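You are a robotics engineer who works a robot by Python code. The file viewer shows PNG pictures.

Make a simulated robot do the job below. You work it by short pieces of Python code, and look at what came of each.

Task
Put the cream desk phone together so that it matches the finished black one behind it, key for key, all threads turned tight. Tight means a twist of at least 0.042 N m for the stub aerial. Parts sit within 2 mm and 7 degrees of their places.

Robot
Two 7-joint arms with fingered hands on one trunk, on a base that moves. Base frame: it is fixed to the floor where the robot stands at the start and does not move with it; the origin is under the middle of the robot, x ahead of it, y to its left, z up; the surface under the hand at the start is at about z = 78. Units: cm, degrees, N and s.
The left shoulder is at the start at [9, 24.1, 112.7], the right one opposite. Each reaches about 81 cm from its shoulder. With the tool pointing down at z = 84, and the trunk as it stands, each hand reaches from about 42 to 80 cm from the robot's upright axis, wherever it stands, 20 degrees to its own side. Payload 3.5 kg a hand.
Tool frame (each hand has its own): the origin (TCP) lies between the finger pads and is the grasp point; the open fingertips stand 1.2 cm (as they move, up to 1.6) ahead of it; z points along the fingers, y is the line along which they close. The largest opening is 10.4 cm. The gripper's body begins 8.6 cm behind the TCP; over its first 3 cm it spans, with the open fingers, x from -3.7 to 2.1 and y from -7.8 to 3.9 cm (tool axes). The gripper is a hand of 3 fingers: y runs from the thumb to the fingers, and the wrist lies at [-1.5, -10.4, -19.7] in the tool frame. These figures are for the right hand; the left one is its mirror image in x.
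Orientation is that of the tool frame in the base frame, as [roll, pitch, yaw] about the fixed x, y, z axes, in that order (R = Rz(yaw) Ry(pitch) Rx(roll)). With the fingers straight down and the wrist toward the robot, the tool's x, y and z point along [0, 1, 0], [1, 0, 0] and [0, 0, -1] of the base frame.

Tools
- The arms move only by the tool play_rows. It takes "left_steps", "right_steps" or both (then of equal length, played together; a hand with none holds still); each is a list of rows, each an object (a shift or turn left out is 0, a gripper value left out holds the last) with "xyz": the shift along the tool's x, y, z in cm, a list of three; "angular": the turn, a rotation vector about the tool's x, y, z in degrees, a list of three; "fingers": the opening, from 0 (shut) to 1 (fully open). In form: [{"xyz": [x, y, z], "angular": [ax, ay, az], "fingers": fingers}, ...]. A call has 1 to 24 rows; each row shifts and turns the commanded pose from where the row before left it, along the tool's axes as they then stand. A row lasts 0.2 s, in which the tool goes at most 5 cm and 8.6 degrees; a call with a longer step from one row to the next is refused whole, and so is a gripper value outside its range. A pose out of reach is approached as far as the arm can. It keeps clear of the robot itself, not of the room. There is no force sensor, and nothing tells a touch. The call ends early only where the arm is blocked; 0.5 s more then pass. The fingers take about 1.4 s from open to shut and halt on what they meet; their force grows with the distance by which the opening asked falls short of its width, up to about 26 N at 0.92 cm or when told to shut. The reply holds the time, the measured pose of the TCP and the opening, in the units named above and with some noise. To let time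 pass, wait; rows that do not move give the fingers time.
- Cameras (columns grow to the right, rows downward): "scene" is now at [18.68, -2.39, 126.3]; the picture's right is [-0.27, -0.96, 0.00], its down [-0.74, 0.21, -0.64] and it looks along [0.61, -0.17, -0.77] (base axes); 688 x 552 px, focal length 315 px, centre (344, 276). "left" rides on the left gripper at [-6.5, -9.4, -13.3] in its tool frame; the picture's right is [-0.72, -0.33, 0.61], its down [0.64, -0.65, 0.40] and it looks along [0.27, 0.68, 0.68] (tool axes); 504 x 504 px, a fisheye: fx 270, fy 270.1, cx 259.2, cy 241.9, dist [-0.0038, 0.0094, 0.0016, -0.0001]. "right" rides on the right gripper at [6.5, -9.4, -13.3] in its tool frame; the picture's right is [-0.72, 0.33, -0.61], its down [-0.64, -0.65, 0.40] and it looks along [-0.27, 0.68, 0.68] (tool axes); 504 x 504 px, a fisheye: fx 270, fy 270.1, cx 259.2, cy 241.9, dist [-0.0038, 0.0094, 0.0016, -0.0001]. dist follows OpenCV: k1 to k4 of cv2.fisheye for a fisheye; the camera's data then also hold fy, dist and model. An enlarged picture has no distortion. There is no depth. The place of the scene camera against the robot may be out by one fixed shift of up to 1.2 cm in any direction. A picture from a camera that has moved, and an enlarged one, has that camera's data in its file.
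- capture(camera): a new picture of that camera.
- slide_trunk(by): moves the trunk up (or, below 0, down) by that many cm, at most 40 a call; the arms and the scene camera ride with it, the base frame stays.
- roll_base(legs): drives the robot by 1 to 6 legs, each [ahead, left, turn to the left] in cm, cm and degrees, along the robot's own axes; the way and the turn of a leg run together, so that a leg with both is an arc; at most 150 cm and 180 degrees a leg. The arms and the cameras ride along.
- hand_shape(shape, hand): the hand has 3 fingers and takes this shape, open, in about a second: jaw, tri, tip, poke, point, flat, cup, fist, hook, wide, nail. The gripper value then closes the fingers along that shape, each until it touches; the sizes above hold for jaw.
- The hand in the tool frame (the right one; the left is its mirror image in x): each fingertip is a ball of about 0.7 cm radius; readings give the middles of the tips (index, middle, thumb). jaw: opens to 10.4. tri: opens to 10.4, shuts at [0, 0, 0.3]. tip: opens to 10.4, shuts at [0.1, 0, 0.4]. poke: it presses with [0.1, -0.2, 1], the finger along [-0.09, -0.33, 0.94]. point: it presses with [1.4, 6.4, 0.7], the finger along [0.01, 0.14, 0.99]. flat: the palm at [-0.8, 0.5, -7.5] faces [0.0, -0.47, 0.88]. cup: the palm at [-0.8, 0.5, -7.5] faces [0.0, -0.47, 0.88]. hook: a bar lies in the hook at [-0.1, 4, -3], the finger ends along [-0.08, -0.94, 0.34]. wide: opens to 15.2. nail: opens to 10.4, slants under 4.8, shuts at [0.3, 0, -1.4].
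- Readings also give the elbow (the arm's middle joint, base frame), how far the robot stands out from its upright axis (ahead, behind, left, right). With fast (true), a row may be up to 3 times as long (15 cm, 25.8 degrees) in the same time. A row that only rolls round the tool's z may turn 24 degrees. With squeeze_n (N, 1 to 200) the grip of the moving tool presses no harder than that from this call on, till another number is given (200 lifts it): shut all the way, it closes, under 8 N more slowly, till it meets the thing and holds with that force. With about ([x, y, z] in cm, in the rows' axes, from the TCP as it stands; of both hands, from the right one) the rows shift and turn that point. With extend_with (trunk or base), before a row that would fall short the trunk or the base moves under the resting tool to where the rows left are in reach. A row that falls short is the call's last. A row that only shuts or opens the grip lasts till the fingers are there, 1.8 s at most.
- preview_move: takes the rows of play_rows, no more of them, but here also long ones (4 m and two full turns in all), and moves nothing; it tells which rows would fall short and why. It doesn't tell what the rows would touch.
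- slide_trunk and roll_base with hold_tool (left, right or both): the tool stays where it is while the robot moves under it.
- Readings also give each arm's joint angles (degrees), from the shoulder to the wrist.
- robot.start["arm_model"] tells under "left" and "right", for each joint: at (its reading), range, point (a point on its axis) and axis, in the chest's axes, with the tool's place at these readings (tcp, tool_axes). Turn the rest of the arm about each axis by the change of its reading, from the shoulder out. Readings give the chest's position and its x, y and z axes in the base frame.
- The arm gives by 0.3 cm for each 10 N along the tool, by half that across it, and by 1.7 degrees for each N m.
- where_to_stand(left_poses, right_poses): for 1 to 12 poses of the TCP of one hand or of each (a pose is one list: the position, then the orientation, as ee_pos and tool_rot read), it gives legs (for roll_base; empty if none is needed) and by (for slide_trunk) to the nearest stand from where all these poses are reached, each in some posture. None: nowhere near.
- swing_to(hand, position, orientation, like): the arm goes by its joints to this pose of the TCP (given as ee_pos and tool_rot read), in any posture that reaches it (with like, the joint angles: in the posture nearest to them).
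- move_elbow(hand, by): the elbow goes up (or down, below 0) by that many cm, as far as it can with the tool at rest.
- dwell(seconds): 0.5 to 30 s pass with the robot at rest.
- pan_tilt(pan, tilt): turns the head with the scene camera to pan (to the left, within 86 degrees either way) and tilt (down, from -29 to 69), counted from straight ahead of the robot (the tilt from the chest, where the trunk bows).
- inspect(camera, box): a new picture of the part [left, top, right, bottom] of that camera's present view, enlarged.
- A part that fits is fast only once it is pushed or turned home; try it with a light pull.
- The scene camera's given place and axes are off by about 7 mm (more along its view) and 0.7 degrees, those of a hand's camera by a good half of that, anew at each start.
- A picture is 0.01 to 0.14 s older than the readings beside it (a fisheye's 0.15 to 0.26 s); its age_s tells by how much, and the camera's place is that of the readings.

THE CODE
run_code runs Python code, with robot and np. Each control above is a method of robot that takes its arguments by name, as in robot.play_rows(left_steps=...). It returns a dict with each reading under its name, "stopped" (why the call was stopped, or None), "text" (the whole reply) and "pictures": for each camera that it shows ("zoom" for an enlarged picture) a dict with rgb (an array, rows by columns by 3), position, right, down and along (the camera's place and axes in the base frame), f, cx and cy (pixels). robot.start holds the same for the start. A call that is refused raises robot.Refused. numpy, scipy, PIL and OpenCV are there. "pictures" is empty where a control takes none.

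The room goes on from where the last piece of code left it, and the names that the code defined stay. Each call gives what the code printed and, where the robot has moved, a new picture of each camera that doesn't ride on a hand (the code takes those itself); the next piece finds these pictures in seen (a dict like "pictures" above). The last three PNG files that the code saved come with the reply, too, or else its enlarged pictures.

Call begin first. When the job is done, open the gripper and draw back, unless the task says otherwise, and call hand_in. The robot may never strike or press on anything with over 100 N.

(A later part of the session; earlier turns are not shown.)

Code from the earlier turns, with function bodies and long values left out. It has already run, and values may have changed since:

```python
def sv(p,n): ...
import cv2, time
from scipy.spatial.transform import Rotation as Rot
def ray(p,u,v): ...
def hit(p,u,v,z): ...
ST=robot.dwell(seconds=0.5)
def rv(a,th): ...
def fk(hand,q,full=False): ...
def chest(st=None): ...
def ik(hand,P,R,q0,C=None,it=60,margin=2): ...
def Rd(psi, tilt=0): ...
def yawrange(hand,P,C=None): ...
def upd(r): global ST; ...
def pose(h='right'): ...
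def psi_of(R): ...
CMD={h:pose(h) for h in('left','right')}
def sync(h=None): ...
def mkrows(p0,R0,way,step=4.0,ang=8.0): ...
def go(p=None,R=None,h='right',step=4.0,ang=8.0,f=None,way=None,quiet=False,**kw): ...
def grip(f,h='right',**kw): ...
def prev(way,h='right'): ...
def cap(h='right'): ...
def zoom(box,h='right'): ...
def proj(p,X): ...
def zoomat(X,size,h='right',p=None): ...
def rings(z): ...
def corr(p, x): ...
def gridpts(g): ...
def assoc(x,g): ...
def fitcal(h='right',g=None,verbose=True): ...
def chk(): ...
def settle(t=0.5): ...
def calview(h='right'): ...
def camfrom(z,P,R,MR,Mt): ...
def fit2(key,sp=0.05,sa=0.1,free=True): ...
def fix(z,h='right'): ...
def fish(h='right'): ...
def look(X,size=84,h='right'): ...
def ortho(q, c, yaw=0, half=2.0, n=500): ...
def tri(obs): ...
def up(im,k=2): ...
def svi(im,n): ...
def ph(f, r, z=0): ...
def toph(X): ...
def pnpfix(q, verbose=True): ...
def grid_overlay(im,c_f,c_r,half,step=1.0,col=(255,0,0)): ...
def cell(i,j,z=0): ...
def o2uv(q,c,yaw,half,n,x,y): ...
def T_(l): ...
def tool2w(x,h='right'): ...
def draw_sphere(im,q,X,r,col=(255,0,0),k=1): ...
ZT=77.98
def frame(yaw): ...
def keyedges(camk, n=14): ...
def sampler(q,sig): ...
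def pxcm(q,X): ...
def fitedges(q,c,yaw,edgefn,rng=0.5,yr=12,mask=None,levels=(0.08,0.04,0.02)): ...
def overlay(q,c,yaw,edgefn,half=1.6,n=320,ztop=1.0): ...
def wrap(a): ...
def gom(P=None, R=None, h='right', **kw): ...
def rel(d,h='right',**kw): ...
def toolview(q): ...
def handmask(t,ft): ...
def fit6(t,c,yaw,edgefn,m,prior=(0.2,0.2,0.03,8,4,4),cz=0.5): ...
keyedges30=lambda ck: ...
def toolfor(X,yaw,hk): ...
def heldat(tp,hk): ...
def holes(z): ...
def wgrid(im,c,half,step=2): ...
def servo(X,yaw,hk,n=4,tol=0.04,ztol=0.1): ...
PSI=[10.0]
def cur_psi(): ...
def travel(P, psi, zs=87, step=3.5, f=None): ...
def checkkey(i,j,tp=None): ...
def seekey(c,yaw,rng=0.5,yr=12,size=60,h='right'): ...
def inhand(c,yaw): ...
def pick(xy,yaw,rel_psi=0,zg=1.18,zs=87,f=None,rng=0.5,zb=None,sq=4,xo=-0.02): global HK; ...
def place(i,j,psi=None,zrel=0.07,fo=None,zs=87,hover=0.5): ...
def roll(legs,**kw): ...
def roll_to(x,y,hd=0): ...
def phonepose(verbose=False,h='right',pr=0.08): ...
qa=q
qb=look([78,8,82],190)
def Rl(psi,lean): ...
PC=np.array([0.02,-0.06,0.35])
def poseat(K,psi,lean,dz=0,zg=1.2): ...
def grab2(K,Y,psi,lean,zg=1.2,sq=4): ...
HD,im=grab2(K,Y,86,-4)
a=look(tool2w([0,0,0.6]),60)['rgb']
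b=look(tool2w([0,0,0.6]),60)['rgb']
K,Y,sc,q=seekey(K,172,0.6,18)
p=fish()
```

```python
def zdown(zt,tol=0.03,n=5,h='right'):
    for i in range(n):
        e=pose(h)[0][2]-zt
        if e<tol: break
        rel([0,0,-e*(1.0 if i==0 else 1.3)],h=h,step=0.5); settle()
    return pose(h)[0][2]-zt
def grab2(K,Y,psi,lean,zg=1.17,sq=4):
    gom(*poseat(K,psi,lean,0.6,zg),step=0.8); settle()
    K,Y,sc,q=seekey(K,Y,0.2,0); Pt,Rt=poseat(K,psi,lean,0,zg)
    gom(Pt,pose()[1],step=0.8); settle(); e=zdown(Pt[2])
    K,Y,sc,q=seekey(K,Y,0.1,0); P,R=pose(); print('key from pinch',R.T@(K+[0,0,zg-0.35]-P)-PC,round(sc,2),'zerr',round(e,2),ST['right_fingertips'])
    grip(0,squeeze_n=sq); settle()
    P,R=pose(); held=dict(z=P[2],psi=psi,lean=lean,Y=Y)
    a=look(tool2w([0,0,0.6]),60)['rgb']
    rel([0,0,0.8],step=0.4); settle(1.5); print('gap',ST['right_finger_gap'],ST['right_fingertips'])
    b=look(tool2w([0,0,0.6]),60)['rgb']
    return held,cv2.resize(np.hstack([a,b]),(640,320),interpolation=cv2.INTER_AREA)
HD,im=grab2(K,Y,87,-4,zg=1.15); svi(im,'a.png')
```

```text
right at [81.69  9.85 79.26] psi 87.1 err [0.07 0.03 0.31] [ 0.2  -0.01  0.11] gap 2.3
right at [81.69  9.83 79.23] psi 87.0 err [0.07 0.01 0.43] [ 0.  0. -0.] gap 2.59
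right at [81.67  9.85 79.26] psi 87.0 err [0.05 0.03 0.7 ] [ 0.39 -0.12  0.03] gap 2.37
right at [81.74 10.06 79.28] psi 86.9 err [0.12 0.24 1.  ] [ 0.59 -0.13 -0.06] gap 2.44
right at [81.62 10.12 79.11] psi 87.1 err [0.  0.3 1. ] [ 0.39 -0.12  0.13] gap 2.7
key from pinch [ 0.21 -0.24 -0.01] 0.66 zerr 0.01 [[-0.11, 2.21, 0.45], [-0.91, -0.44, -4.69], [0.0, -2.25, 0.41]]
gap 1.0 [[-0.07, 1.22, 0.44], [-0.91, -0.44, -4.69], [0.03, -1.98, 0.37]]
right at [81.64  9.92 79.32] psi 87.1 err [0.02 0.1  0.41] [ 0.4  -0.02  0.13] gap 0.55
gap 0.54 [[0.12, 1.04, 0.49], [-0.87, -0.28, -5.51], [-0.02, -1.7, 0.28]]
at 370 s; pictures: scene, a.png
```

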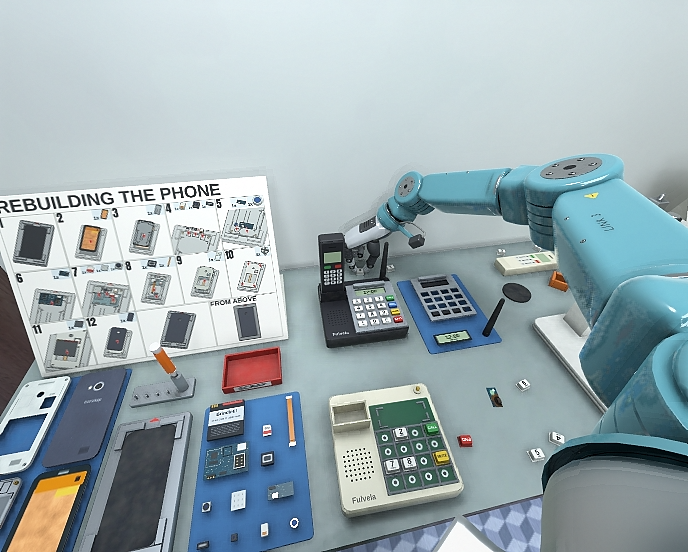

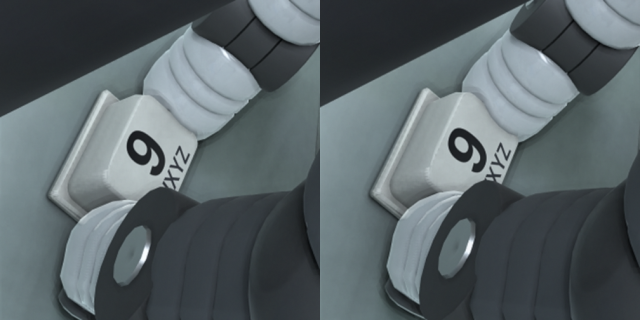

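```python
rel([0,0,1.0],step=0.35); settle(2); print(pose()[0],'gap',ST['right_finger_gap'],ST['right_fingertips'])
a=look(tool2w([0,0,0.6]),60)['rgb']
settle(4); print(pose()[0],'gap',ST['right_finger_gap'],ST['right_fingertips'])
b=look(tool2w([0,0,0.6]),60)['rgb']
svi(np.hstack([a,b]),'a.png')
s=look(tool2w([0,0,0.6]),92,'scene'); svi(up(s['rgb'][176:376,244:444],2.5),'b.png')
```

```text
[81.78  9.81 80.01] gap 0.8 [[0.2, 0.88, 0.47], [-0.87, -0.28, -5.51], [-0.15, -1.7, 0.3]]
[81.78  9.8  80.01] gap 0.51 [[0.09, 1.01, 0.47], [-0.87, -0.28, -5.51], [-0.05, -1.74, 0.47]]
at 377 s; pictures: scene, a.png, b.png
```

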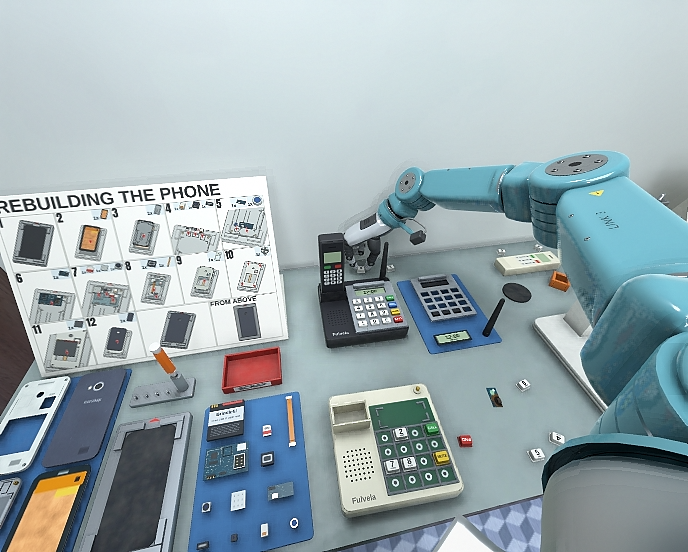

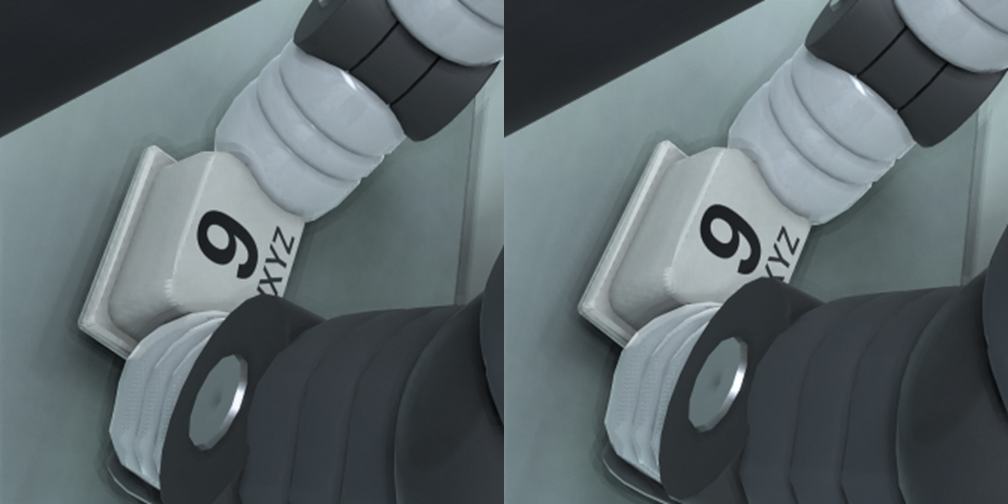

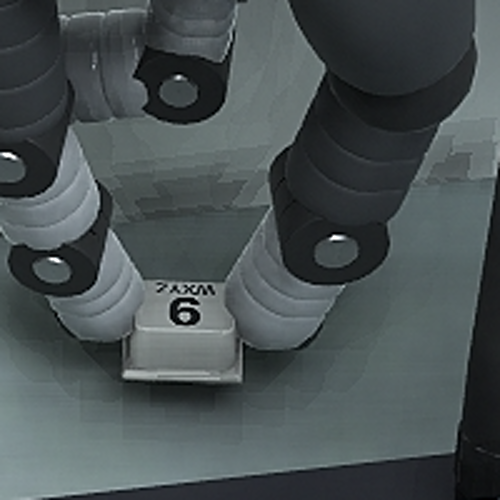

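```python
grip(0,squeeze_n=2); settle(1); print('gap',ST['right_finger_gap'],ST['right_fingertips'])
a=look(tool2w([0,0,0.6]),60)['rgb']
settle(10); print(pose()[0],'gap',ST['right_finger_gap'],ST['right_fingertips'])
b=look(tool2w([0,0,0.6]),60)['rgb']
svi(np.hstack([a,b]),'a.png')
```

```text
gap 0.75 [[0.09, 1.01, 0.47], [-0.92, -0.37, -5.28], [-0.12, -1.74, 0.18]]
gap 0.54 [[0.09, 1.01, 0.47], [-0.99, -0.39, -5.21], [0.03, -1.61, 0.4]]
[81.78  9.8  80.01] gap 0.54 [[0.09, 1.01, 0.47], [-0.99, -0.39, -5.21], [0.03, -1.61, 0.4]]
at 388 s; pictures: scene, a.png
```

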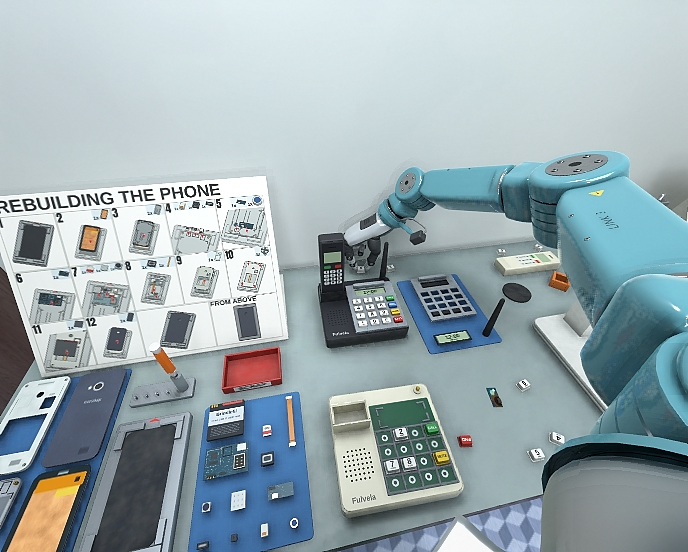

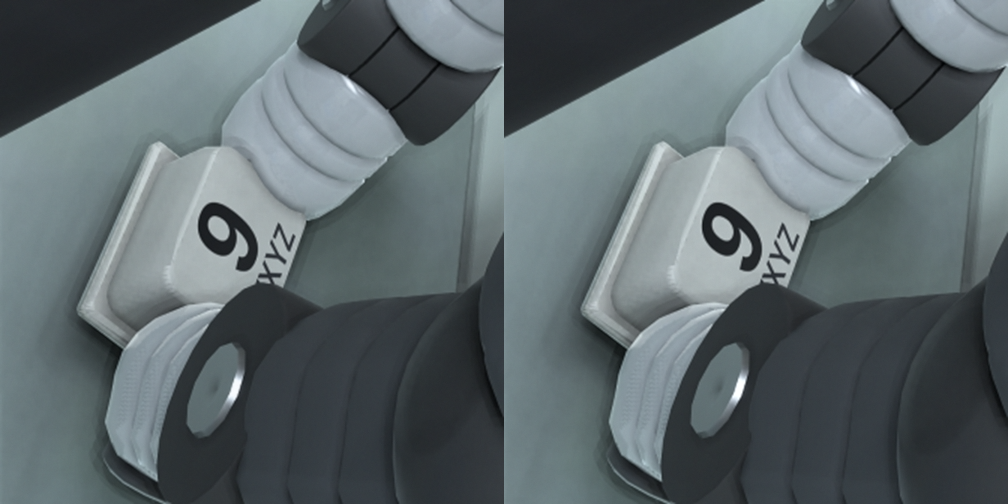

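```python
P0,R0=CMD['right']
go(way=[(P0+[0,0,14],R0),(np.array([78,2,94.]),Rl(80,-4)),(np.array([68,-3,90.]),Rl(60,-4))],step=2.5); settle(); print(ST['right_finger_gap'])
r=upd(robot.slide_trunk(by=9,hold_tool='right')); print(ST['chest position'],ST['chest axes'],pose()[0]); sync()
prev([(np.array([56,-6,86.]),Rl(-10,-4)),(np.array([55.5,-6,79.3]),Rl(-20,-4))])
prev([(np.array([82.75,2.4,93.]),Rl(100,-8)),(np.array([82.75,2.4,79.2]),Rl(100,-8))])
```

```text
right at [68.03 -2.97 90.03] psi 60.4 err [0.03 0.03 0.03] [0.14 0.04 0.41] gap 0.54
0.54
[9.75, 8.19, 121.92] [[0.7119, 0.6926, -0.1166], [-0.6973, 0.7168, 0.0], [0.0836, 0.0813, 0.9932]] [67.97 -3.1  90.01]
every row is in reach
right fingertips at the last pose, as now bent (base frame): [[56.5, -6.2, 78.8], [54.9, -6.3, 84.6], [53.9, -5.4, 78.9]]
right hand would fall short: row 2 (row 2: the arm is stretched; short by 4.0 cm and 0.0 degrees; the last pose is in reach with the trunk moved by -15.0 cm; with extend_with the robot looks for a place from which the rows are in reach)
right fingertips at the last pose, as now bent (base frame): [[82.5, 3.5, 78.8], [83.0, 2.2, 84.6], [83.1, 0.9, 78.9]]
at 394 s; pictures: scene
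```

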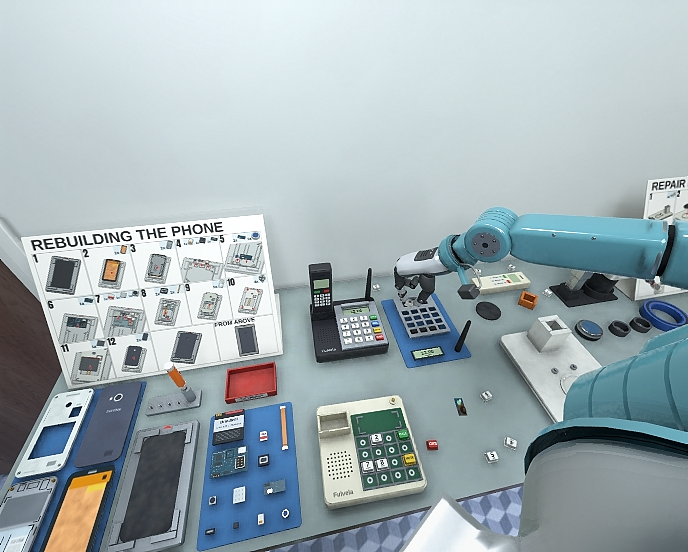

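```python
def putdown(xy,psi,lean,z=None,zs=86,fo=0.24):
    z=z or ZT+1.33
    p0,R0=CMD['right']; a0=cur_psi(); n=max(1,int(np.ceil(abs(psi-a0)/50))); e=np.r_[xy,zs]
    go(way=[(p0+(e-p0)*i/n,Rl(a0+(psi-a0)*i/n,lean)) for i in range(1,n+1)]+[(np.r_[xy,z+0.8],Rl(psi,lean))],step=2.5,quiet=True); PSI[0]=psi; settle()
    print('gap before',ST['right_finger_gap'])
    gom(np.r_[xy,z],None,step=0.3); settle(); print('down at',pose()[0])
    grip(fo); rel([0,0,2.6],step=0.8); settle()
PSI[0]=60
putdown([55.5,-6],-20,-4)
K,Y,sc,q=seekey([55.3,-6,ZT],70,0.6,18); print(K,Y,sc); ST9=(K,Y); svi(overlay(q,K,Y,keyedges),'a.png')
go(way=[(np.array([56,-6,88.]),Rd(-10)),(np.array([68,-4,91.]),Rd(50))]); PSI[0]=50
upd(robot.slide_trunk(by=-9,hold_tool='right')); sync(); print(ST['chest position'])
K=np.array([82.75,2.4,ZT])
go(way=[(np.array([78,-1,95.]),Rl(90,-8)),poseat(K,100,-8,15),poseat(K,100,-8,3)],step=2); settle(); PSI[0]=100
K,Y,sc,q=seekey(K,198,0.6,12); print(K,Y,sc); p=fish()
svi(np.hstack([p['rgb'],overlay(q,K,Y,keyedges,n=504)]),'b.png')
sv(look([79,2,88],130,'scene'),'c.png')
```

```text
gap before 0.54
down at [55.66 -5.82 79.41]
gap 2.65 [[-0.02, 1.94, 0.42], [-0.84, -0.4, -4.76], [0.04, -2.14, 0.27]]
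[55.44 -5.52 77.98] 72.24931684758133 0.7474424121457908
right at [55.97 -5.92 86.51] psi -12.2 err [-12.03  -1.92  -4.49] [ -1.09  -0.37 -62.2 ] gap 2.64
[9.75, 8.19, 121.96]
right at [82.42  2.31 83.2 ] psi 99.8 err [-0.29 -0.14  1.02] [ 0.18  0.13 -0.17] gap 2.64
[82.83  2.37 77.98] 200.03993273802138 0.7712948967639666
at 409 s; pictures: scene, a.png, b.png, c.png
```

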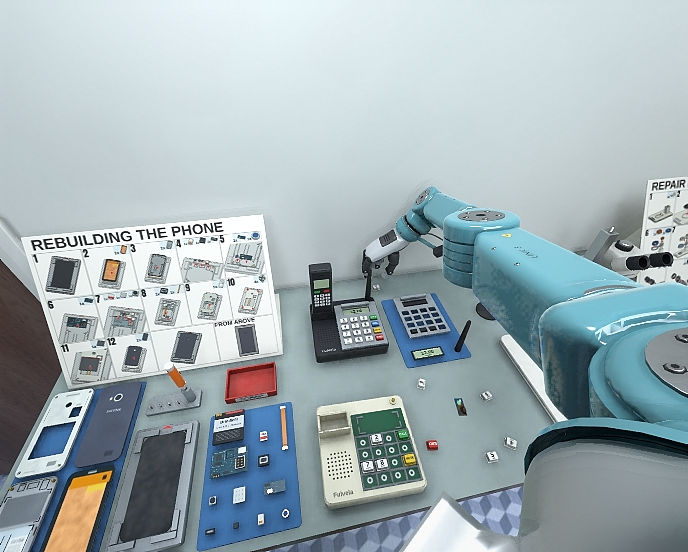

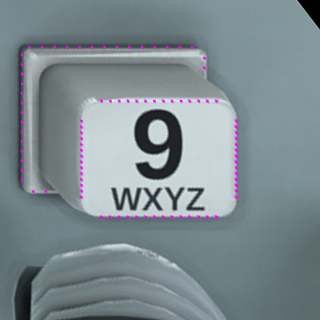

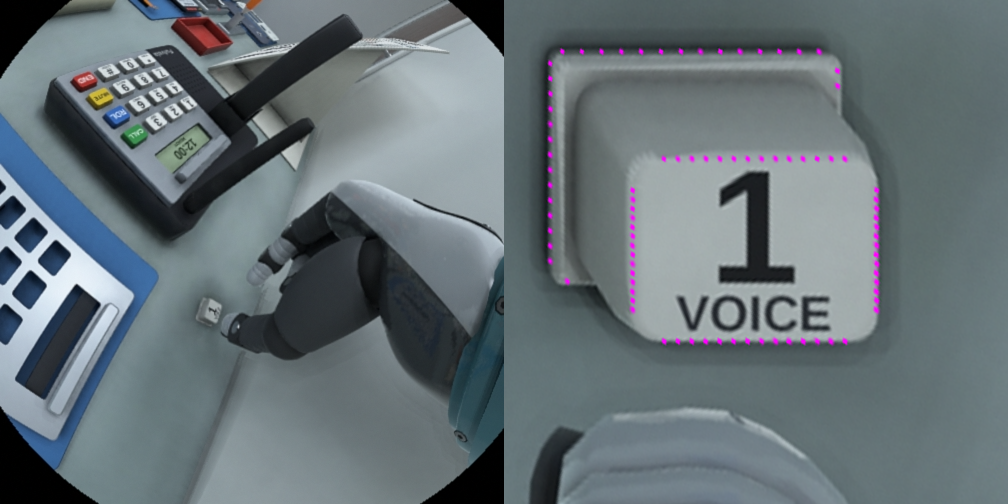

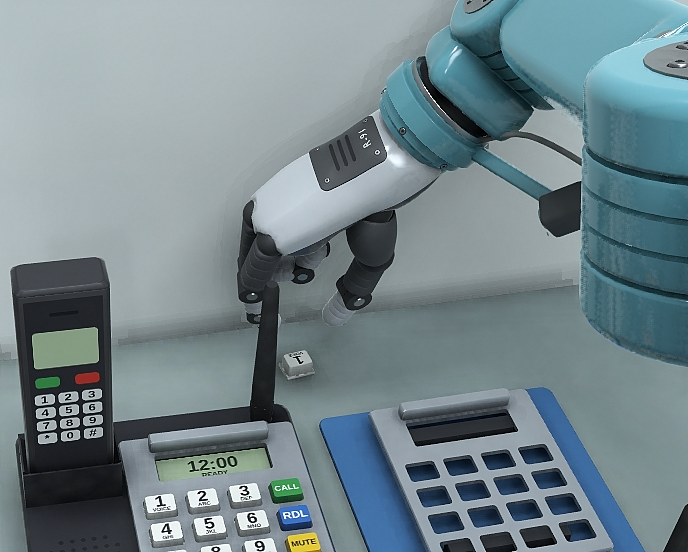

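```python
print(ST['text'][:200])
def go(p=None,R=None,h='right',step=4.0,ang=8.0,f=None,way=None,quiet=False,tol=1.2,**kw):
    p0,R0=CMD[h]
    if way is None: way=[(p0 if p is None else p, R0 if R is None else R)]
    rows=mkrows(p0,R0,way,step,ang)
    if f is not None: rows[0]['fingers']=float(f)
    for i in range(0,len(rows),24):
        r=upd(robot.play_rows(**{h+'_steps':rows[i:i+24]},**kw))
        for row in rows[i:i+24]:
            p0=p0+R0@np.array(row['xyz']); R0=R0@Rot.from_rotvec(np.radians(row['angular'])).as_matrix()
        pm,Rm=pose(h); e=pm-p0; ea=np.degrees(Rot.from_matrix(Rm@R0.T).as_rotvec())
        extra=[l for l in r['text'].split('\n') if ': ' not in l or l.split(': ')[0] not in r]
        if extra: print('NOTE',extra)
        if r.get('stopped') or np.linalg.norm(e)>tol or np.linalg.norm(ea)>5:
            sync(h); raise RuntimeError('move fell short at %s err %s %s'%(pm,e,ea))
    CMD[h]=(np.array(way[-1][0],float),way[-1][1])
    if not quiet or np.linalg.norm(e)>0.45: print(h,'at',pm,'psi %.1f'%psi_of(Rm),'err',e,ea,'gap',ST[h+'_finger_gap'])
    return True
sync(); rel([0,0,12],step=2)
r=upd(robot.slide_trunk(by=-12,hold_tool='right')); print(r['text'][:300]); sync(); print(ST['chest position'],ST['trunk travel left (down, up)'],pose()[0])
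prev([poseat(K,104,-9,3),poseat(K,104,-9,0)])
```

```text
t: 408.8
left_ee_pos: [6.57, 58.63, 116.9]
left_tool_rot: [180.0, 0.0, 134.3]
left_finger_gap: 10.39
left_shape: jaw
left_fingertips: [[-0.71, 5.81, 0.34], [1.03, 5.83, 0.39], [-0.01, -5.86, 0.24]]
le
t: 413.1
left_ee_pos: [6.64, 58.63, 105.02]
left_tool_rot: [179.9, 0.0, 134.3]
left_finger_gap: 10.39
left_shape: jaw
left_fingertips: [[-0.71, 5.81, 0.34], [1.03, 5.83, 0.39], [-0.01, -5.86, 0.24]]
left_joint angles: [67.4, 115.3, -26.8, 135.8, 102.1, -67.7, 33.8]
left_elbow: [-28.04, 44.0, 118.65]
[12.56, 10.93, 110.29] [-19.4, 56.0] [82.49  2.31 95.08]
every row is in reach
right fingertips at the last pose, as now bent (base frame): [[82.3, 4.4, 78.7], [83.0, 2.1, 83.9], [83.3, 0.4, 78.8]]
at 413 s; pictures: scene
```

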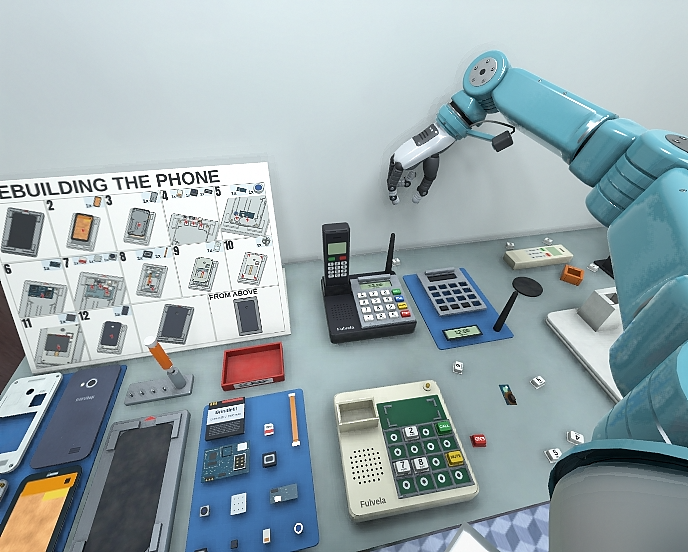

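```python
def grab2(K,Y,psi,lean,zg=1.25,sq=3):
    gom(*poseat(K,psi,lean,0.6,zg),step=0.8); settle()
    K,Y,sc,q=seekey(K,Y,0.2,0); Pt,Rt=poseat(K,psi,lean,0,zg)
    gom(Pt,pose()[1],step=0.8); settle(); e=pose()[0][2]-Pt[2]
    if e>0.03: rel([0,0,-min(e,0.15)]); settle(); e=pose()[0][2]-Pt[2]
    K,Y,sc,q=seekey(K,Y,0.1,0); P,R=pose(); print('key from pinch',R.T@(K+[0,0,zg-0.35]-P)-PC,round(sc,2),'zerr',round(e,2),'cmd',round(CMD['right'][0][2]-Pt[2],2),ST['right_fingertips'])
    grip(0,squeeze_n=sq); settle(1)
    P,R=pose(); held=dict(z=P[2],psi=psi,lean=lean,Y=Y)
    a=look(tool2w([0,0,0.6]),60)['rgb']
    rel([0,0,0.8],step=0.4); settle(1); print('gap',ST['right_finger_gap'],ST['right_fingertips'])
    b=look(tool2w([0,0,0.6]),60)['rgb']; settle(4); c=look(tool2w([0,0,0.6]),60)['rgb']; print('gap',ST['right_finger_gap'],ST['right_fingertips'])
    return held,cv2.resize(np.hstack([a,b,c]),(960,320),interpolation=cv2.INTER_AREA)
go(way=[poseat(K,104,-9,14),poseat(K,104,-9,2.6)],step=2,f=0.23); settle(); PSI[0]=104
K,Y,sc,q=seekey(K,Y,0.3,6); print(K,Y,sc)
HD,im=grab2(K,Y,104,-9); svi(im,'a.png')
```

```text
right at [82.85  2.41 81.62] psi 104.0 err [ 0.07 -0.01 -0.16] [-0.12 -0.34 -0.03] gap 2.42
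[82.91  2.46 77.98] 200.2063421348356 0.7351001565617727
key from pinch [ 0.03 -0.07  0.07] 0.71 zerr 0.07 cmd -0.17 [[-0.02, 1.85, 0.39], [-0.84, -0.37, -4.71], [0.0, -2.0, 0.26]]
gap 1.38 [[0.08, 1.13, 0.47], [-0.77, -0.44, -5.12], [-0.05, -1.67, 0.32]]
gap 1.35 [[0.08, 1.13, 0.47], [-0.84, -0.37, -5.29], [-0.01, -1.54, 0.36]]
gap 1.35 [[0.08, 1.13, 0.47], [-0.84, -0.37, -5.29], [-0.01, -1.54, 0.36]]
at 427 s; pictures: scene, a.png
```

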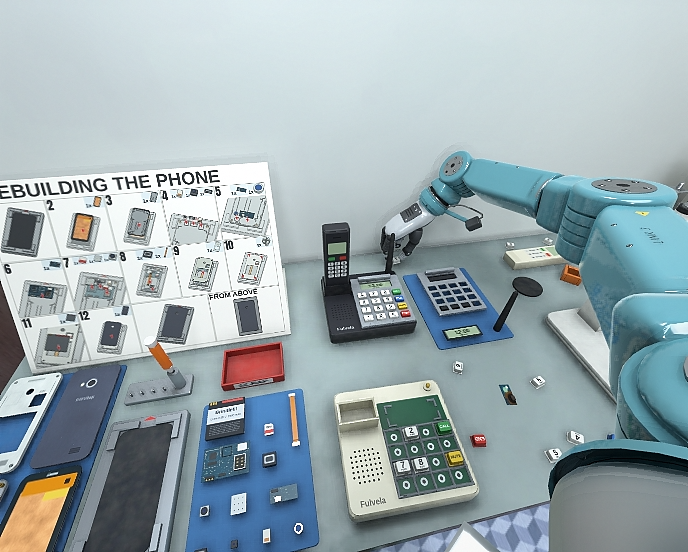

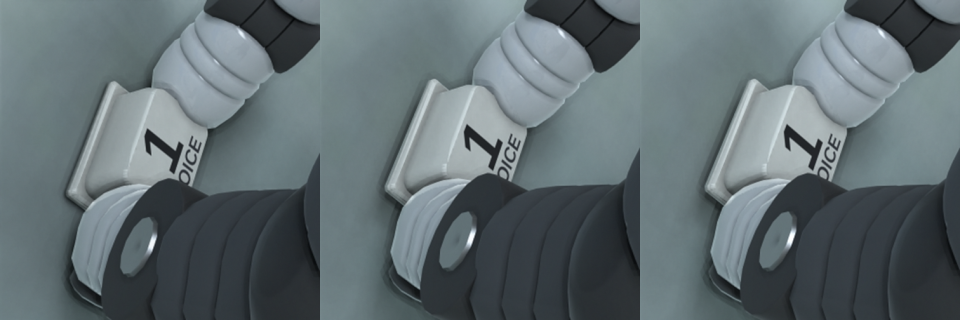

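```python
P0,R0=CMD['right']
go(way=[(P0+[0,0,13.5],R0),(np.array([78,-1,93.]),Rl(90,-9)),(np.array([68,-3,89.]),Rl(60,-9))],step=2.5); settle(); PSI[0]=60
r=upd(robot.slide_trunk(by=12,hold_tool='right')); print(ST['chest position'],pose()[0]); sync()
prev([(np.array([56.5,1,85.]),Rl(-20,-9)),(np.array([56.5,1,79.3]),Rl(-20,-9))])
putdown([56.5,1],-20,-9,zs=85)
K,Y,sc,q=seekey([56.3,1,ZT],76,0.6,18); print(K,Y,sc); ST1=(K,Y); svi(overlay(q,K,Y,keyedges),'a.png')
go(way=[(np.array([57,1,85.]),Rd(-20)),(np.array([64,-3,90.]),Rd(20)),(np.array([70,-10,100.]),Rd(40))]); PSI[0]=40
```

```text
right at [67.94 -3.02 88.78] psi 60.1 err [-0.06 -0.02 -0.22] [0.05 0.09 0.1 ] gap 1.34
[9.8, 8.26, 121.87] [67.95 -3.02 88.71]
every row is in reach
right fingertips at the last pose, as now bent (base frame): [[57.6, 0.6, 78.9], [56.1, 1.2, 84.7], [54.9, 1.5, 78.9]]
gap before 0.95
down at [56.37  1.03 79.38]
gap 2.97 [[-0.02, 2.04, 0.33], [-0.94, -0.38, -4.79], [0.0, -2.02, 0.3]]
[56.35  1.06 77.98] 74.07593869895348 0.7555272900721149
right at [ 69.74 -10.02 100.09] psi 40.0 err [-0.26 -0.02  0.09] [ 0.28 -0.02 -0.  ] gap 2.75
at 445 s; pictures: scene, a.png
```

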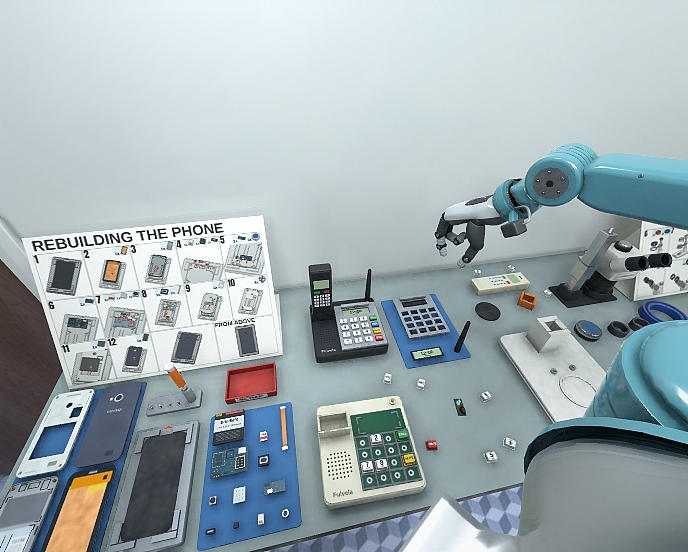

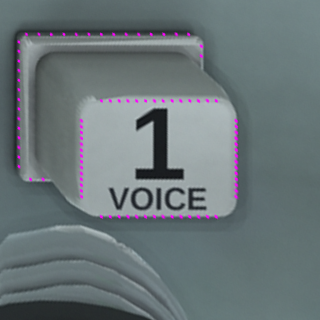

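```python
r=upd(robot.pan_tilt(pan=-86,tilt=60)); sv(cap('scene'),'a.png')
go(np.array([68,-4,104.]),Rd(45))
upd(robot.slide_trunk(by=-11,hold_tool='right')); sync()
roll_to(12.3,-19,44.4); x,y,hd=ST['robot x, y, heading']; print('edge distance',33-(0.973*x+0.229*y),pose()[0])
upd(robot.pan_tilt(pan=-48,tilt=40))
PSI[0]=45; travel(np.array([84,-31,100.]),30); settle()
qa=look([86,-31,79],170); sv(qa,'b.png')
svi(wgrid(ortho(qa,[85,-33,79],0,14,840),[85,-33],14),'c.png')
```

```text
right at [ 67.93  -4.29 103.95] psi 44.7 err [-0.07 -0.29 -0.05] [-0.07 -0.35 -0.3 ] gap 2.75
base [12.13, -18.6, 44.2] stands out [44.6, 24.0, 59.1, 59.2] trunk [-20.6, 54.8]
edge distance 25.45691 [ 73.26 -28.42 104.05]
at 456 s; pictures: scene, a.png, b.png, c.png
```

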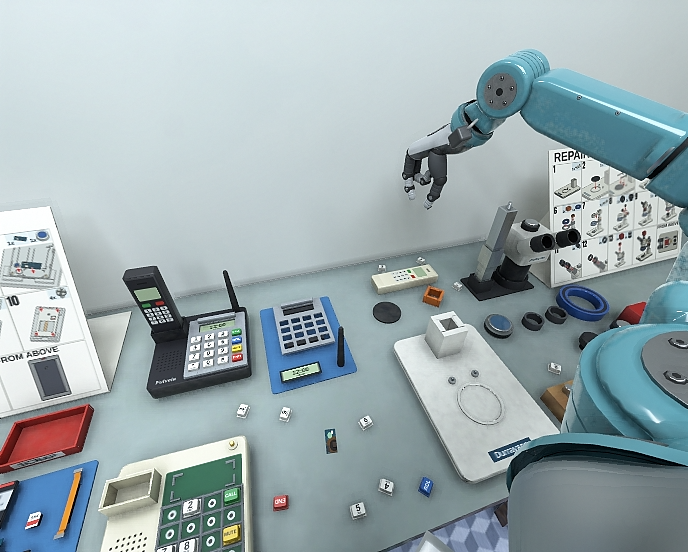

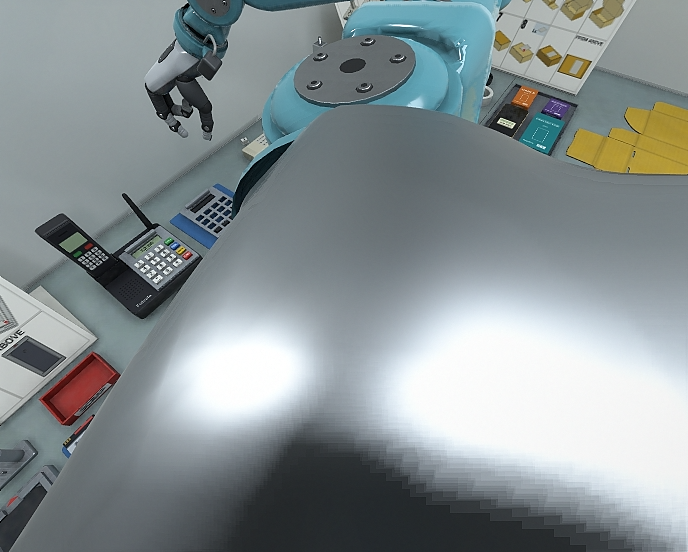

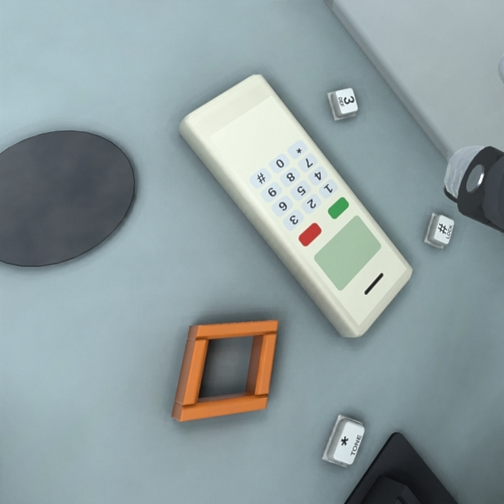

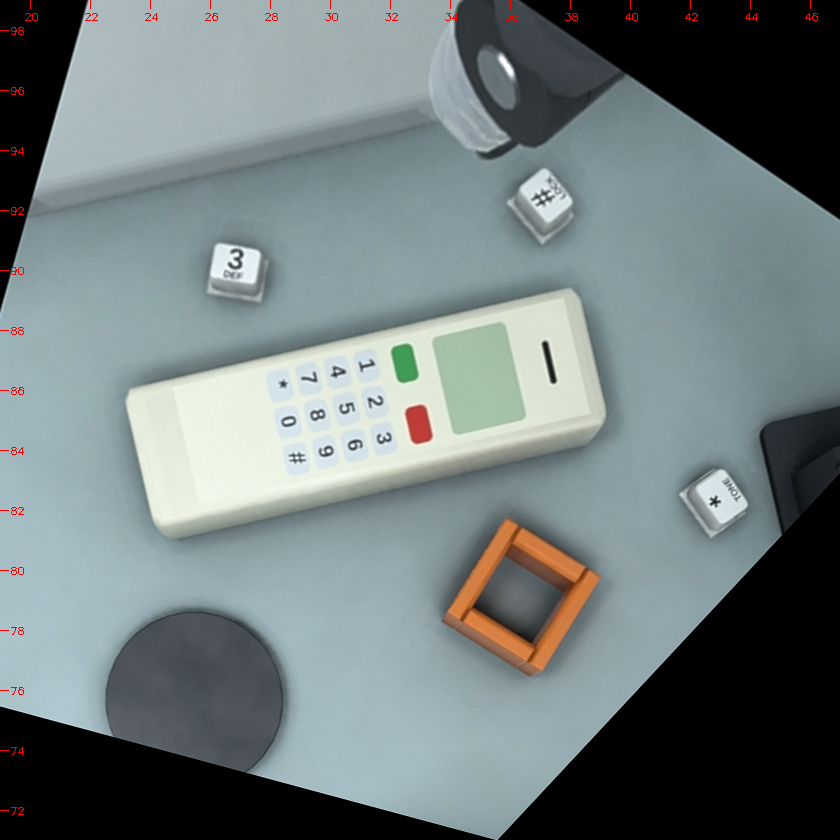

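```python
s1=look([82,-48,86],130,'scene'); sv(s1,'a.png')
travel(np.array([83,-38,103.]),30); settle()
qb=look([82,-47,84],190); sv(qb,'b.png')
travel(np.array([78,-36,103.]),-40); settle()
qc=look([82,-47,84],170); sv(qc,'c.png')
```

```text
at 461 s; pictures: scene, a.png, b.png, c.png
```

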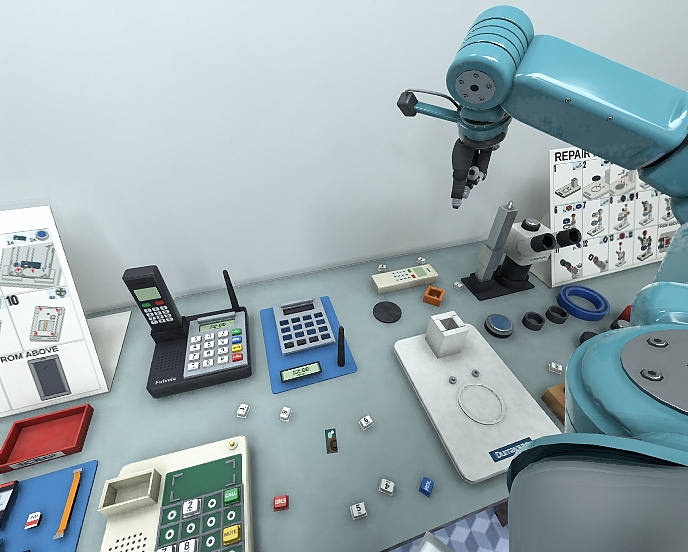

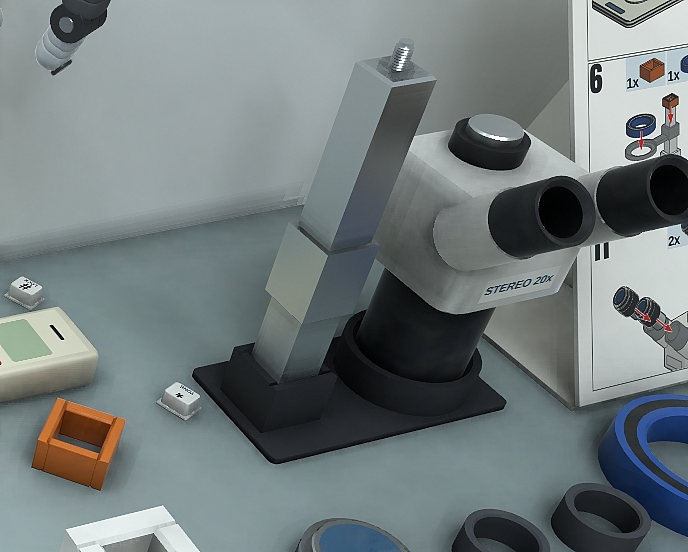

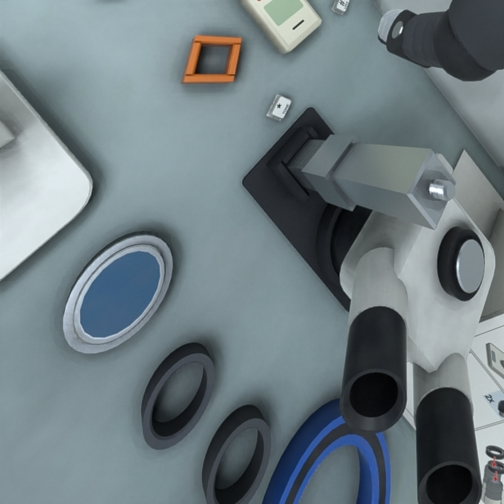

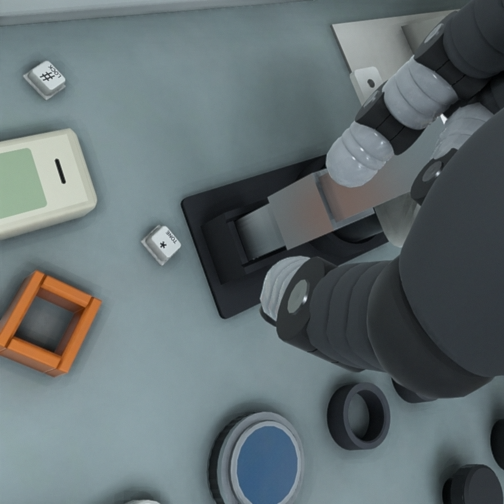

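```python
print('col top stud',tri([(s1,405,45),(qb,440,190)]))
print('col top BL',tri([(s1,357,61),(qb,430,149)]))
print('col top FL',tri([(s1,392,80),(qb,410,191)]))
print('collar BL',tri([(s1,291,223),(qb,333,134),(qc,268,197)]))
print('collar FL',tri([(s1,328,254),(qb,320,172),(qc,287,249)]))
print('plate BL',tri([(s1,193,372),(qb,312,107),(qc,182,200)]))
print('plate FL',tri([(s1,274,461),(qb,243,181),(qc,223,318)]))
print('key*',tri([(s1,179,393),(qb,281,106),(qc,164,242)]))
print('orange R',tri([(s1,126,419),(qb,236,80),(qc,101,300)]))
sc_=cap('scene'); print('white post top',hit(sc_,447,320,85))
```

```text
col top stud (array([ 82.33, -47.63,  98.51]), [0.499, 0.499])
col top BL (array([ 83.87, -46.65,  96.89]), [0.502, 0.502])
col top FL (array([ 81.48, -47.09,  97.23]), [0.528, 0.528])
collar BL (array([ 82.28, -44.66,  88.65]), [0.348, 0.567, 0.653])
collar FL (array([ 80.19, -45.85,  88.22]), [0.352, 0.861, 1.0])
plate BL (array([ 85.59, -44.84,  76.74]), [0.928, 0.311, 0.636])
plate FL (array([ 78.05, -46.4 ,  76.99]), [0.907, 0.314, 0.604])
key* (array([ 82.84, -42.85,  77.67]), [0.933, 0.299, 0.644])
orange R (array([ 80.04, -38.65,  78.53]), [0.778, 0.207, 0.618])
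white post top [ 65.74 -32.22  85.  ]
at 461 s; pictures: none, as the robot has not moved
```

```python
def approach(K,yaw,psi,lean,zs=96,f=0.23):
    K=np.array([K[0],K[1],ZT]); P,R=poseat(K,psi,lean,2.6); p0,R0=CMD['right']; a0=cur_psi()
    top=np.r_[P[:2],zs]; n=max(1,int(np.ceil(abs(psi-a0)/50)))
    way=[(p0+(top-p0)*i/n,Rl(a0+(psi-a0)*i/n,lean)) for i in range(1,n+1)]+[(P,R)]
    t=robot.preview_move(right_steps=mkrows(*CMD['right'],way+[poseat(K,psi,lean,0)],400,85))['text']
    if 'every row' not in t: raise RuntimeError(t)
    go(way=way,step=2.5,f=f,quiet=True); PSI[0]=psi; settle()
    K,Y,sc,q=seekey(K,yaw,0.6,12); print(K,Y,sc,'elbow',ST['right_elbow'])
    svi(np.hstack([fish()['rgb'],overlay(q,K,Y,keyedges,n=504)]),'a.png')
    return K,Y
K,Y=approach([90.2,-26.85],-7,86,-13,zs=100)
sv(look([86,-35,88],170,'scene'),'b.png')
```

```text
[ 90.26 -26.96  77.98] -10.093060256778557 0.7197642594664581 elbow [60.66, -46.17, 106.91]
at 468 s; pictures: scene, a.png, b.png
```

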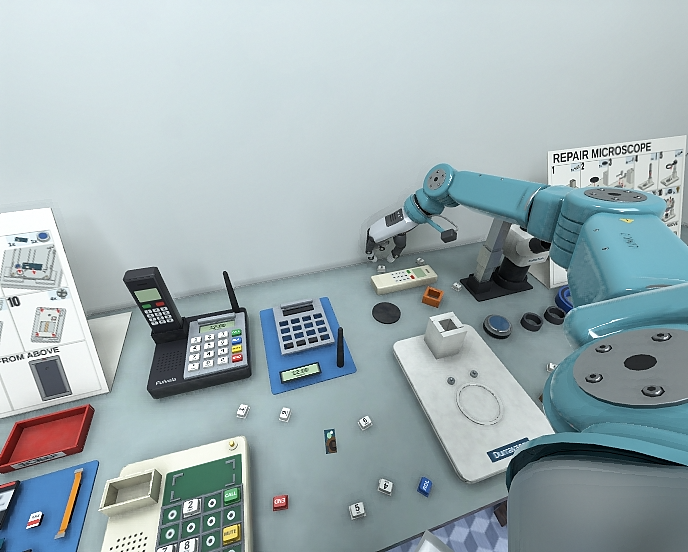

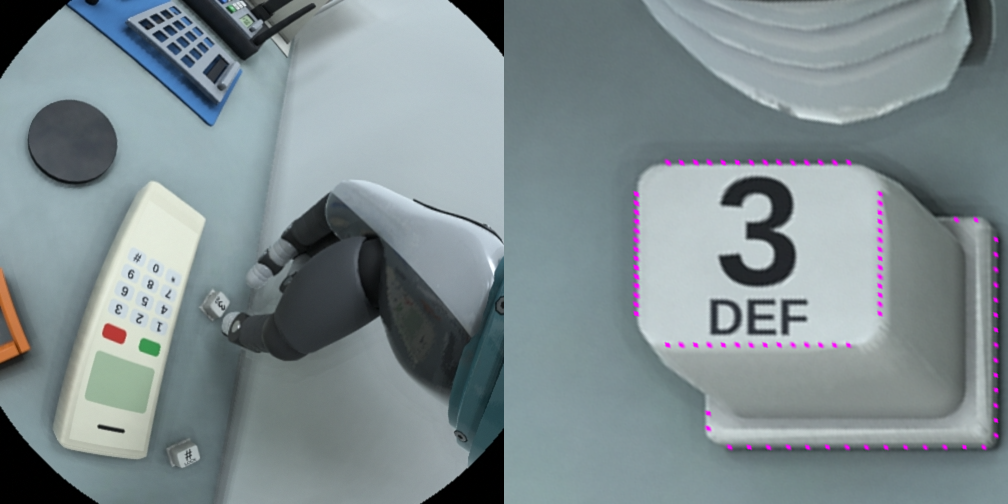

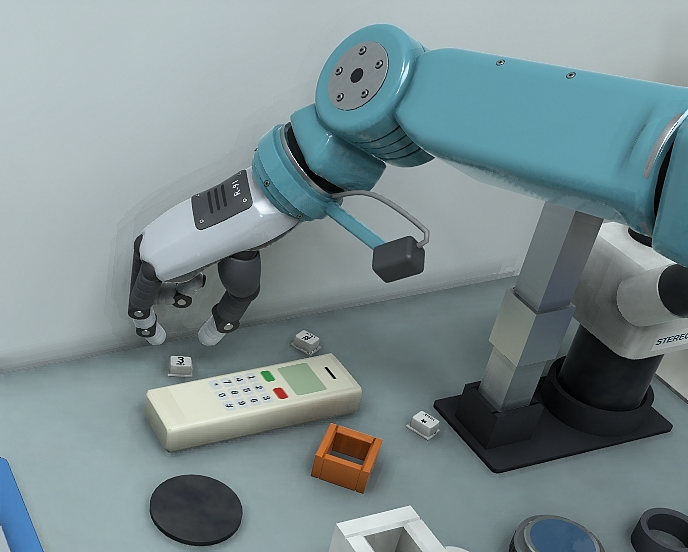

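```python
HD,im=grab2(K,Y,84,-13); svi(im,'a.png')
```

```text
key from pinch [-0.05  0.14  0.05] 0.69 zerr 0.03 cmd 0.03 [[-0.1, 1.93, 0.38], [-0.84, -0.39, -4.75], [0.0, -2.02, 0.3]]
gap 1.28 [[0.02, 1.42, 0.4], [-0.76, -0.22, -4.69], [-0.02, -1.5, 0.36]]
gap 1.2 [[0.18, 1.25, 0.42], [-0.81, -0.26, -5.21], [0.04, -1.43, 0.3]]
gap 1.2 [[0.18, 1.25, 0.42], [-0.77, -0.33, -5.29], [0.04, -1.43, 0.3]]
at 479 s; pictures: scene, a.png
```

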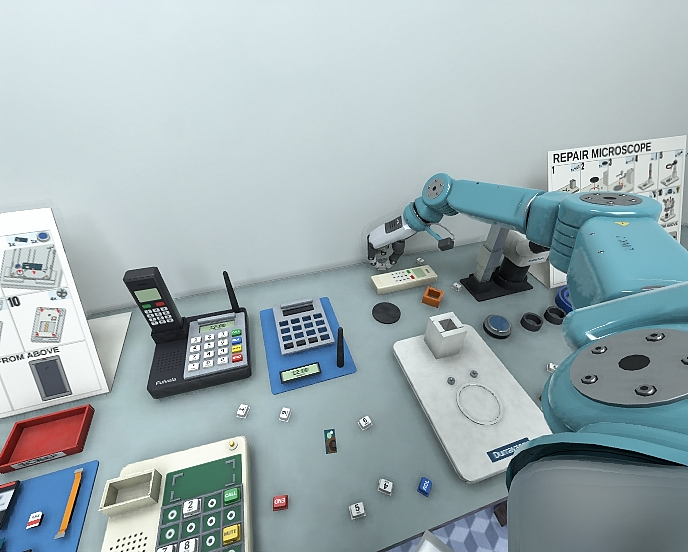

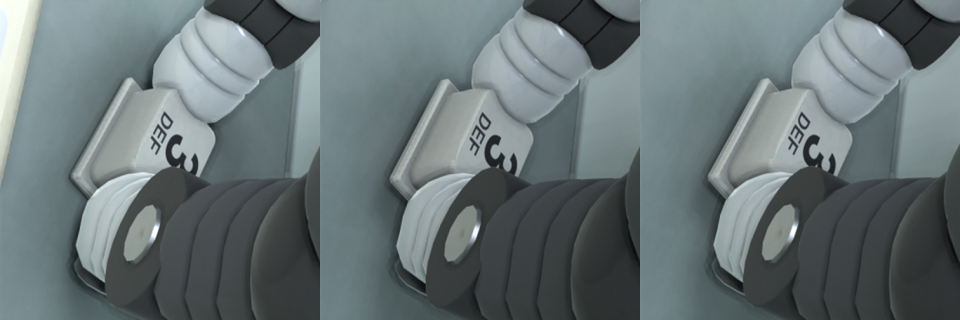

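```python
def check(way):
    t=robot.preview_move(right_steps=mkrows(*CMD['right'],way,400,85))['text']
    if 'every row' not in t: raise RuntimeError(t)
P0,R0=CMD['right']
way=[(P0+[-0.3,0,5.5],R0),(np.array([76,-22.5,85.]),Rl(95,-13)),(np.array([62,-22.5,85.]),Rl(100,-13))]
check(way+[(np.array([57,-21.5,83.]),Rl(100,-13)),(np.array([57,-21.5,79.3]),Rl(100,-13))])
go(way=way,step=2.5); PSI[0]=100
putdown([57,-21.5],100,-13,zs=83)
K,Y,sc,q=seekey([57,-21.5,ZT],6,0.6,18); print(K,Y,sc); ST3=(K,Y); svi(overlay(q,K,Y,keyedges),'b.png')
way=[(np.array([58,-22.5,85.]),Rl(100,-13)),(np.array([70,-22.5,90.]),Rl(80,0)),(np.array([82,-28,93.]),Rl(10,0))]; check(way); go(way=way); PSI[0]=10
K,Y=approach([92.45,-37.25],132,-50,14,zs=92)
```

```text
Traceback (most recent call last):
  File "code61", line 6, in <module>
    check(way+[(np.array([57,-21.5,83.]),Rl(100,-13)),(np.array([57,-21.5,79.3]),Rl(100,-13))])
    ~~~~~^^^^^^^^^^^^^^^^^^^^^^^^^^^^^^^^^^^^^^^^^^^^^^^^^^^^^^^^^^^^^^^^^^^^^^^^^^^^^^^^^^^^^^
  File "code61", line 3, in check
    if 'every row' not in t: raise RuntimeError(t)
                             ^^^^^^^^^^^^^^^^^^^^^
RuntimeError: right hand would fall short: row 4 (row 4: joint 4 at its end (1 is at the shoulder); short by 1.8 cm and 0.0 degrees; another posture of the arm reaches the last pose; with extend_with the robot looks for a place from which the rows are in reach)
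right fingertips at the last pose, as now bent (base frame): [[56.8, -20.2, 78.8], [56.7, -21.8, 84.6], [57.3, -22.9, 78.9]]
at 479 s; pictures: scene
```

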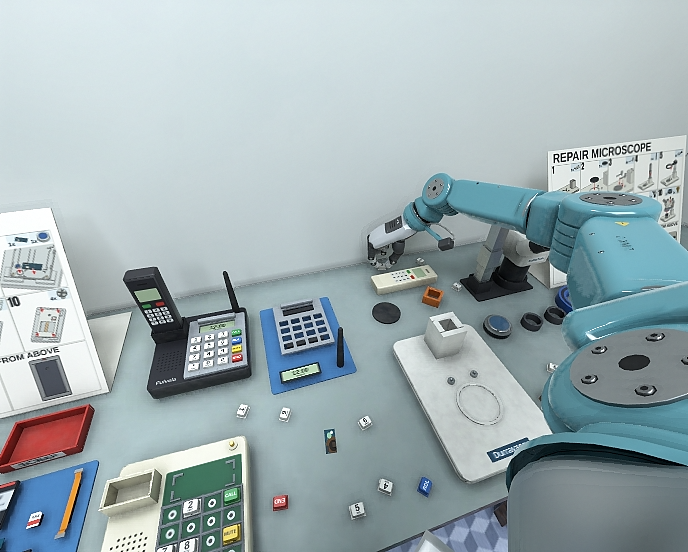

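```python
def trunk(by):
    z0=ST['chest position'][2]; upd(robot.slide_trunk(by=by,hold_tool='right')); settle(); sync()
    if abs(ST['chest position'][2]-z0-by)>1.5: raise RuntimeError('trunk moved only %.1f'%(ST['chest position'][2]-z0))
way=[(P0+[-0.3,0,5.5],R0),(np.array([76,-22.5,85.]),Rl(95,-13)),(np.array([71,-22.5,85.]),Rl(100,-13))]
go(way=way,step=2.5); PSI[0]=100; trunk(10)
check([(np.array([62,-22.5,85.]),Rl(100,-13)),(np.array([57,-21.5,83.]),Rl(100,-13)),(np.array([57,-21.5,79.3]),Rl(100,-13))])
go(np.array([62,-22.5,85.]),step=2.5)
putdown([57,-21.5],100,-13,zs=83)
K,Y,sc,q=seekey([57,-21.5,ZT],6,0.6,18); print(K,Y,sc); ST3=(K,Y); svi(overlay(q,K,Y,keyedges),'b.png')
way=[(np.array([58,-22.5,85.]),Rl(100,-13)),(np.array([70,-22.5,90.]),Rl(80,0)),(np.array([82,-28,93.]),Rl(10,0))]; check(way); go(way=way); PSI[0]=10
trunk(-10)
K,Y=approach([92.45,-37.25],132,-50,14,zs=92)
```

```text
right at [ 71.13 -22.49  85.  ] psi 99.8 err [0.13 0.01 0.  ] [-0.16 -0.23 -0.25] gap 1.2
right at [ 62.19 -22.4   84.88] psi 100.3 err [ 0.19  0.1  -0.12] [0.04 0.31 0.52] gap 1.11
gap before 0.02
down at [ 56.94 -21.52  79.29]
gap 2.25 [[-0.03, 1.86, 0.42], [-0.86, -0.46, -4.76], [-0.03, -1.99, 0.28]]
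[ 57.78 -21.99  77.98] -1.5487200705851112 0.13313136932750547
right at [ 82.19 -27.91  92.96] psi 10.0 err [ 0.19  0.09 -0.04] [0.14 0.33 0.  ] gap 2.24
[ 92.76 -37.02  77.98] 118.0498052986087 0.48765566365216817 elbow [58.99, -48.93, 109.08]
at 502 s; pictures: scene, b.png, a.png
```

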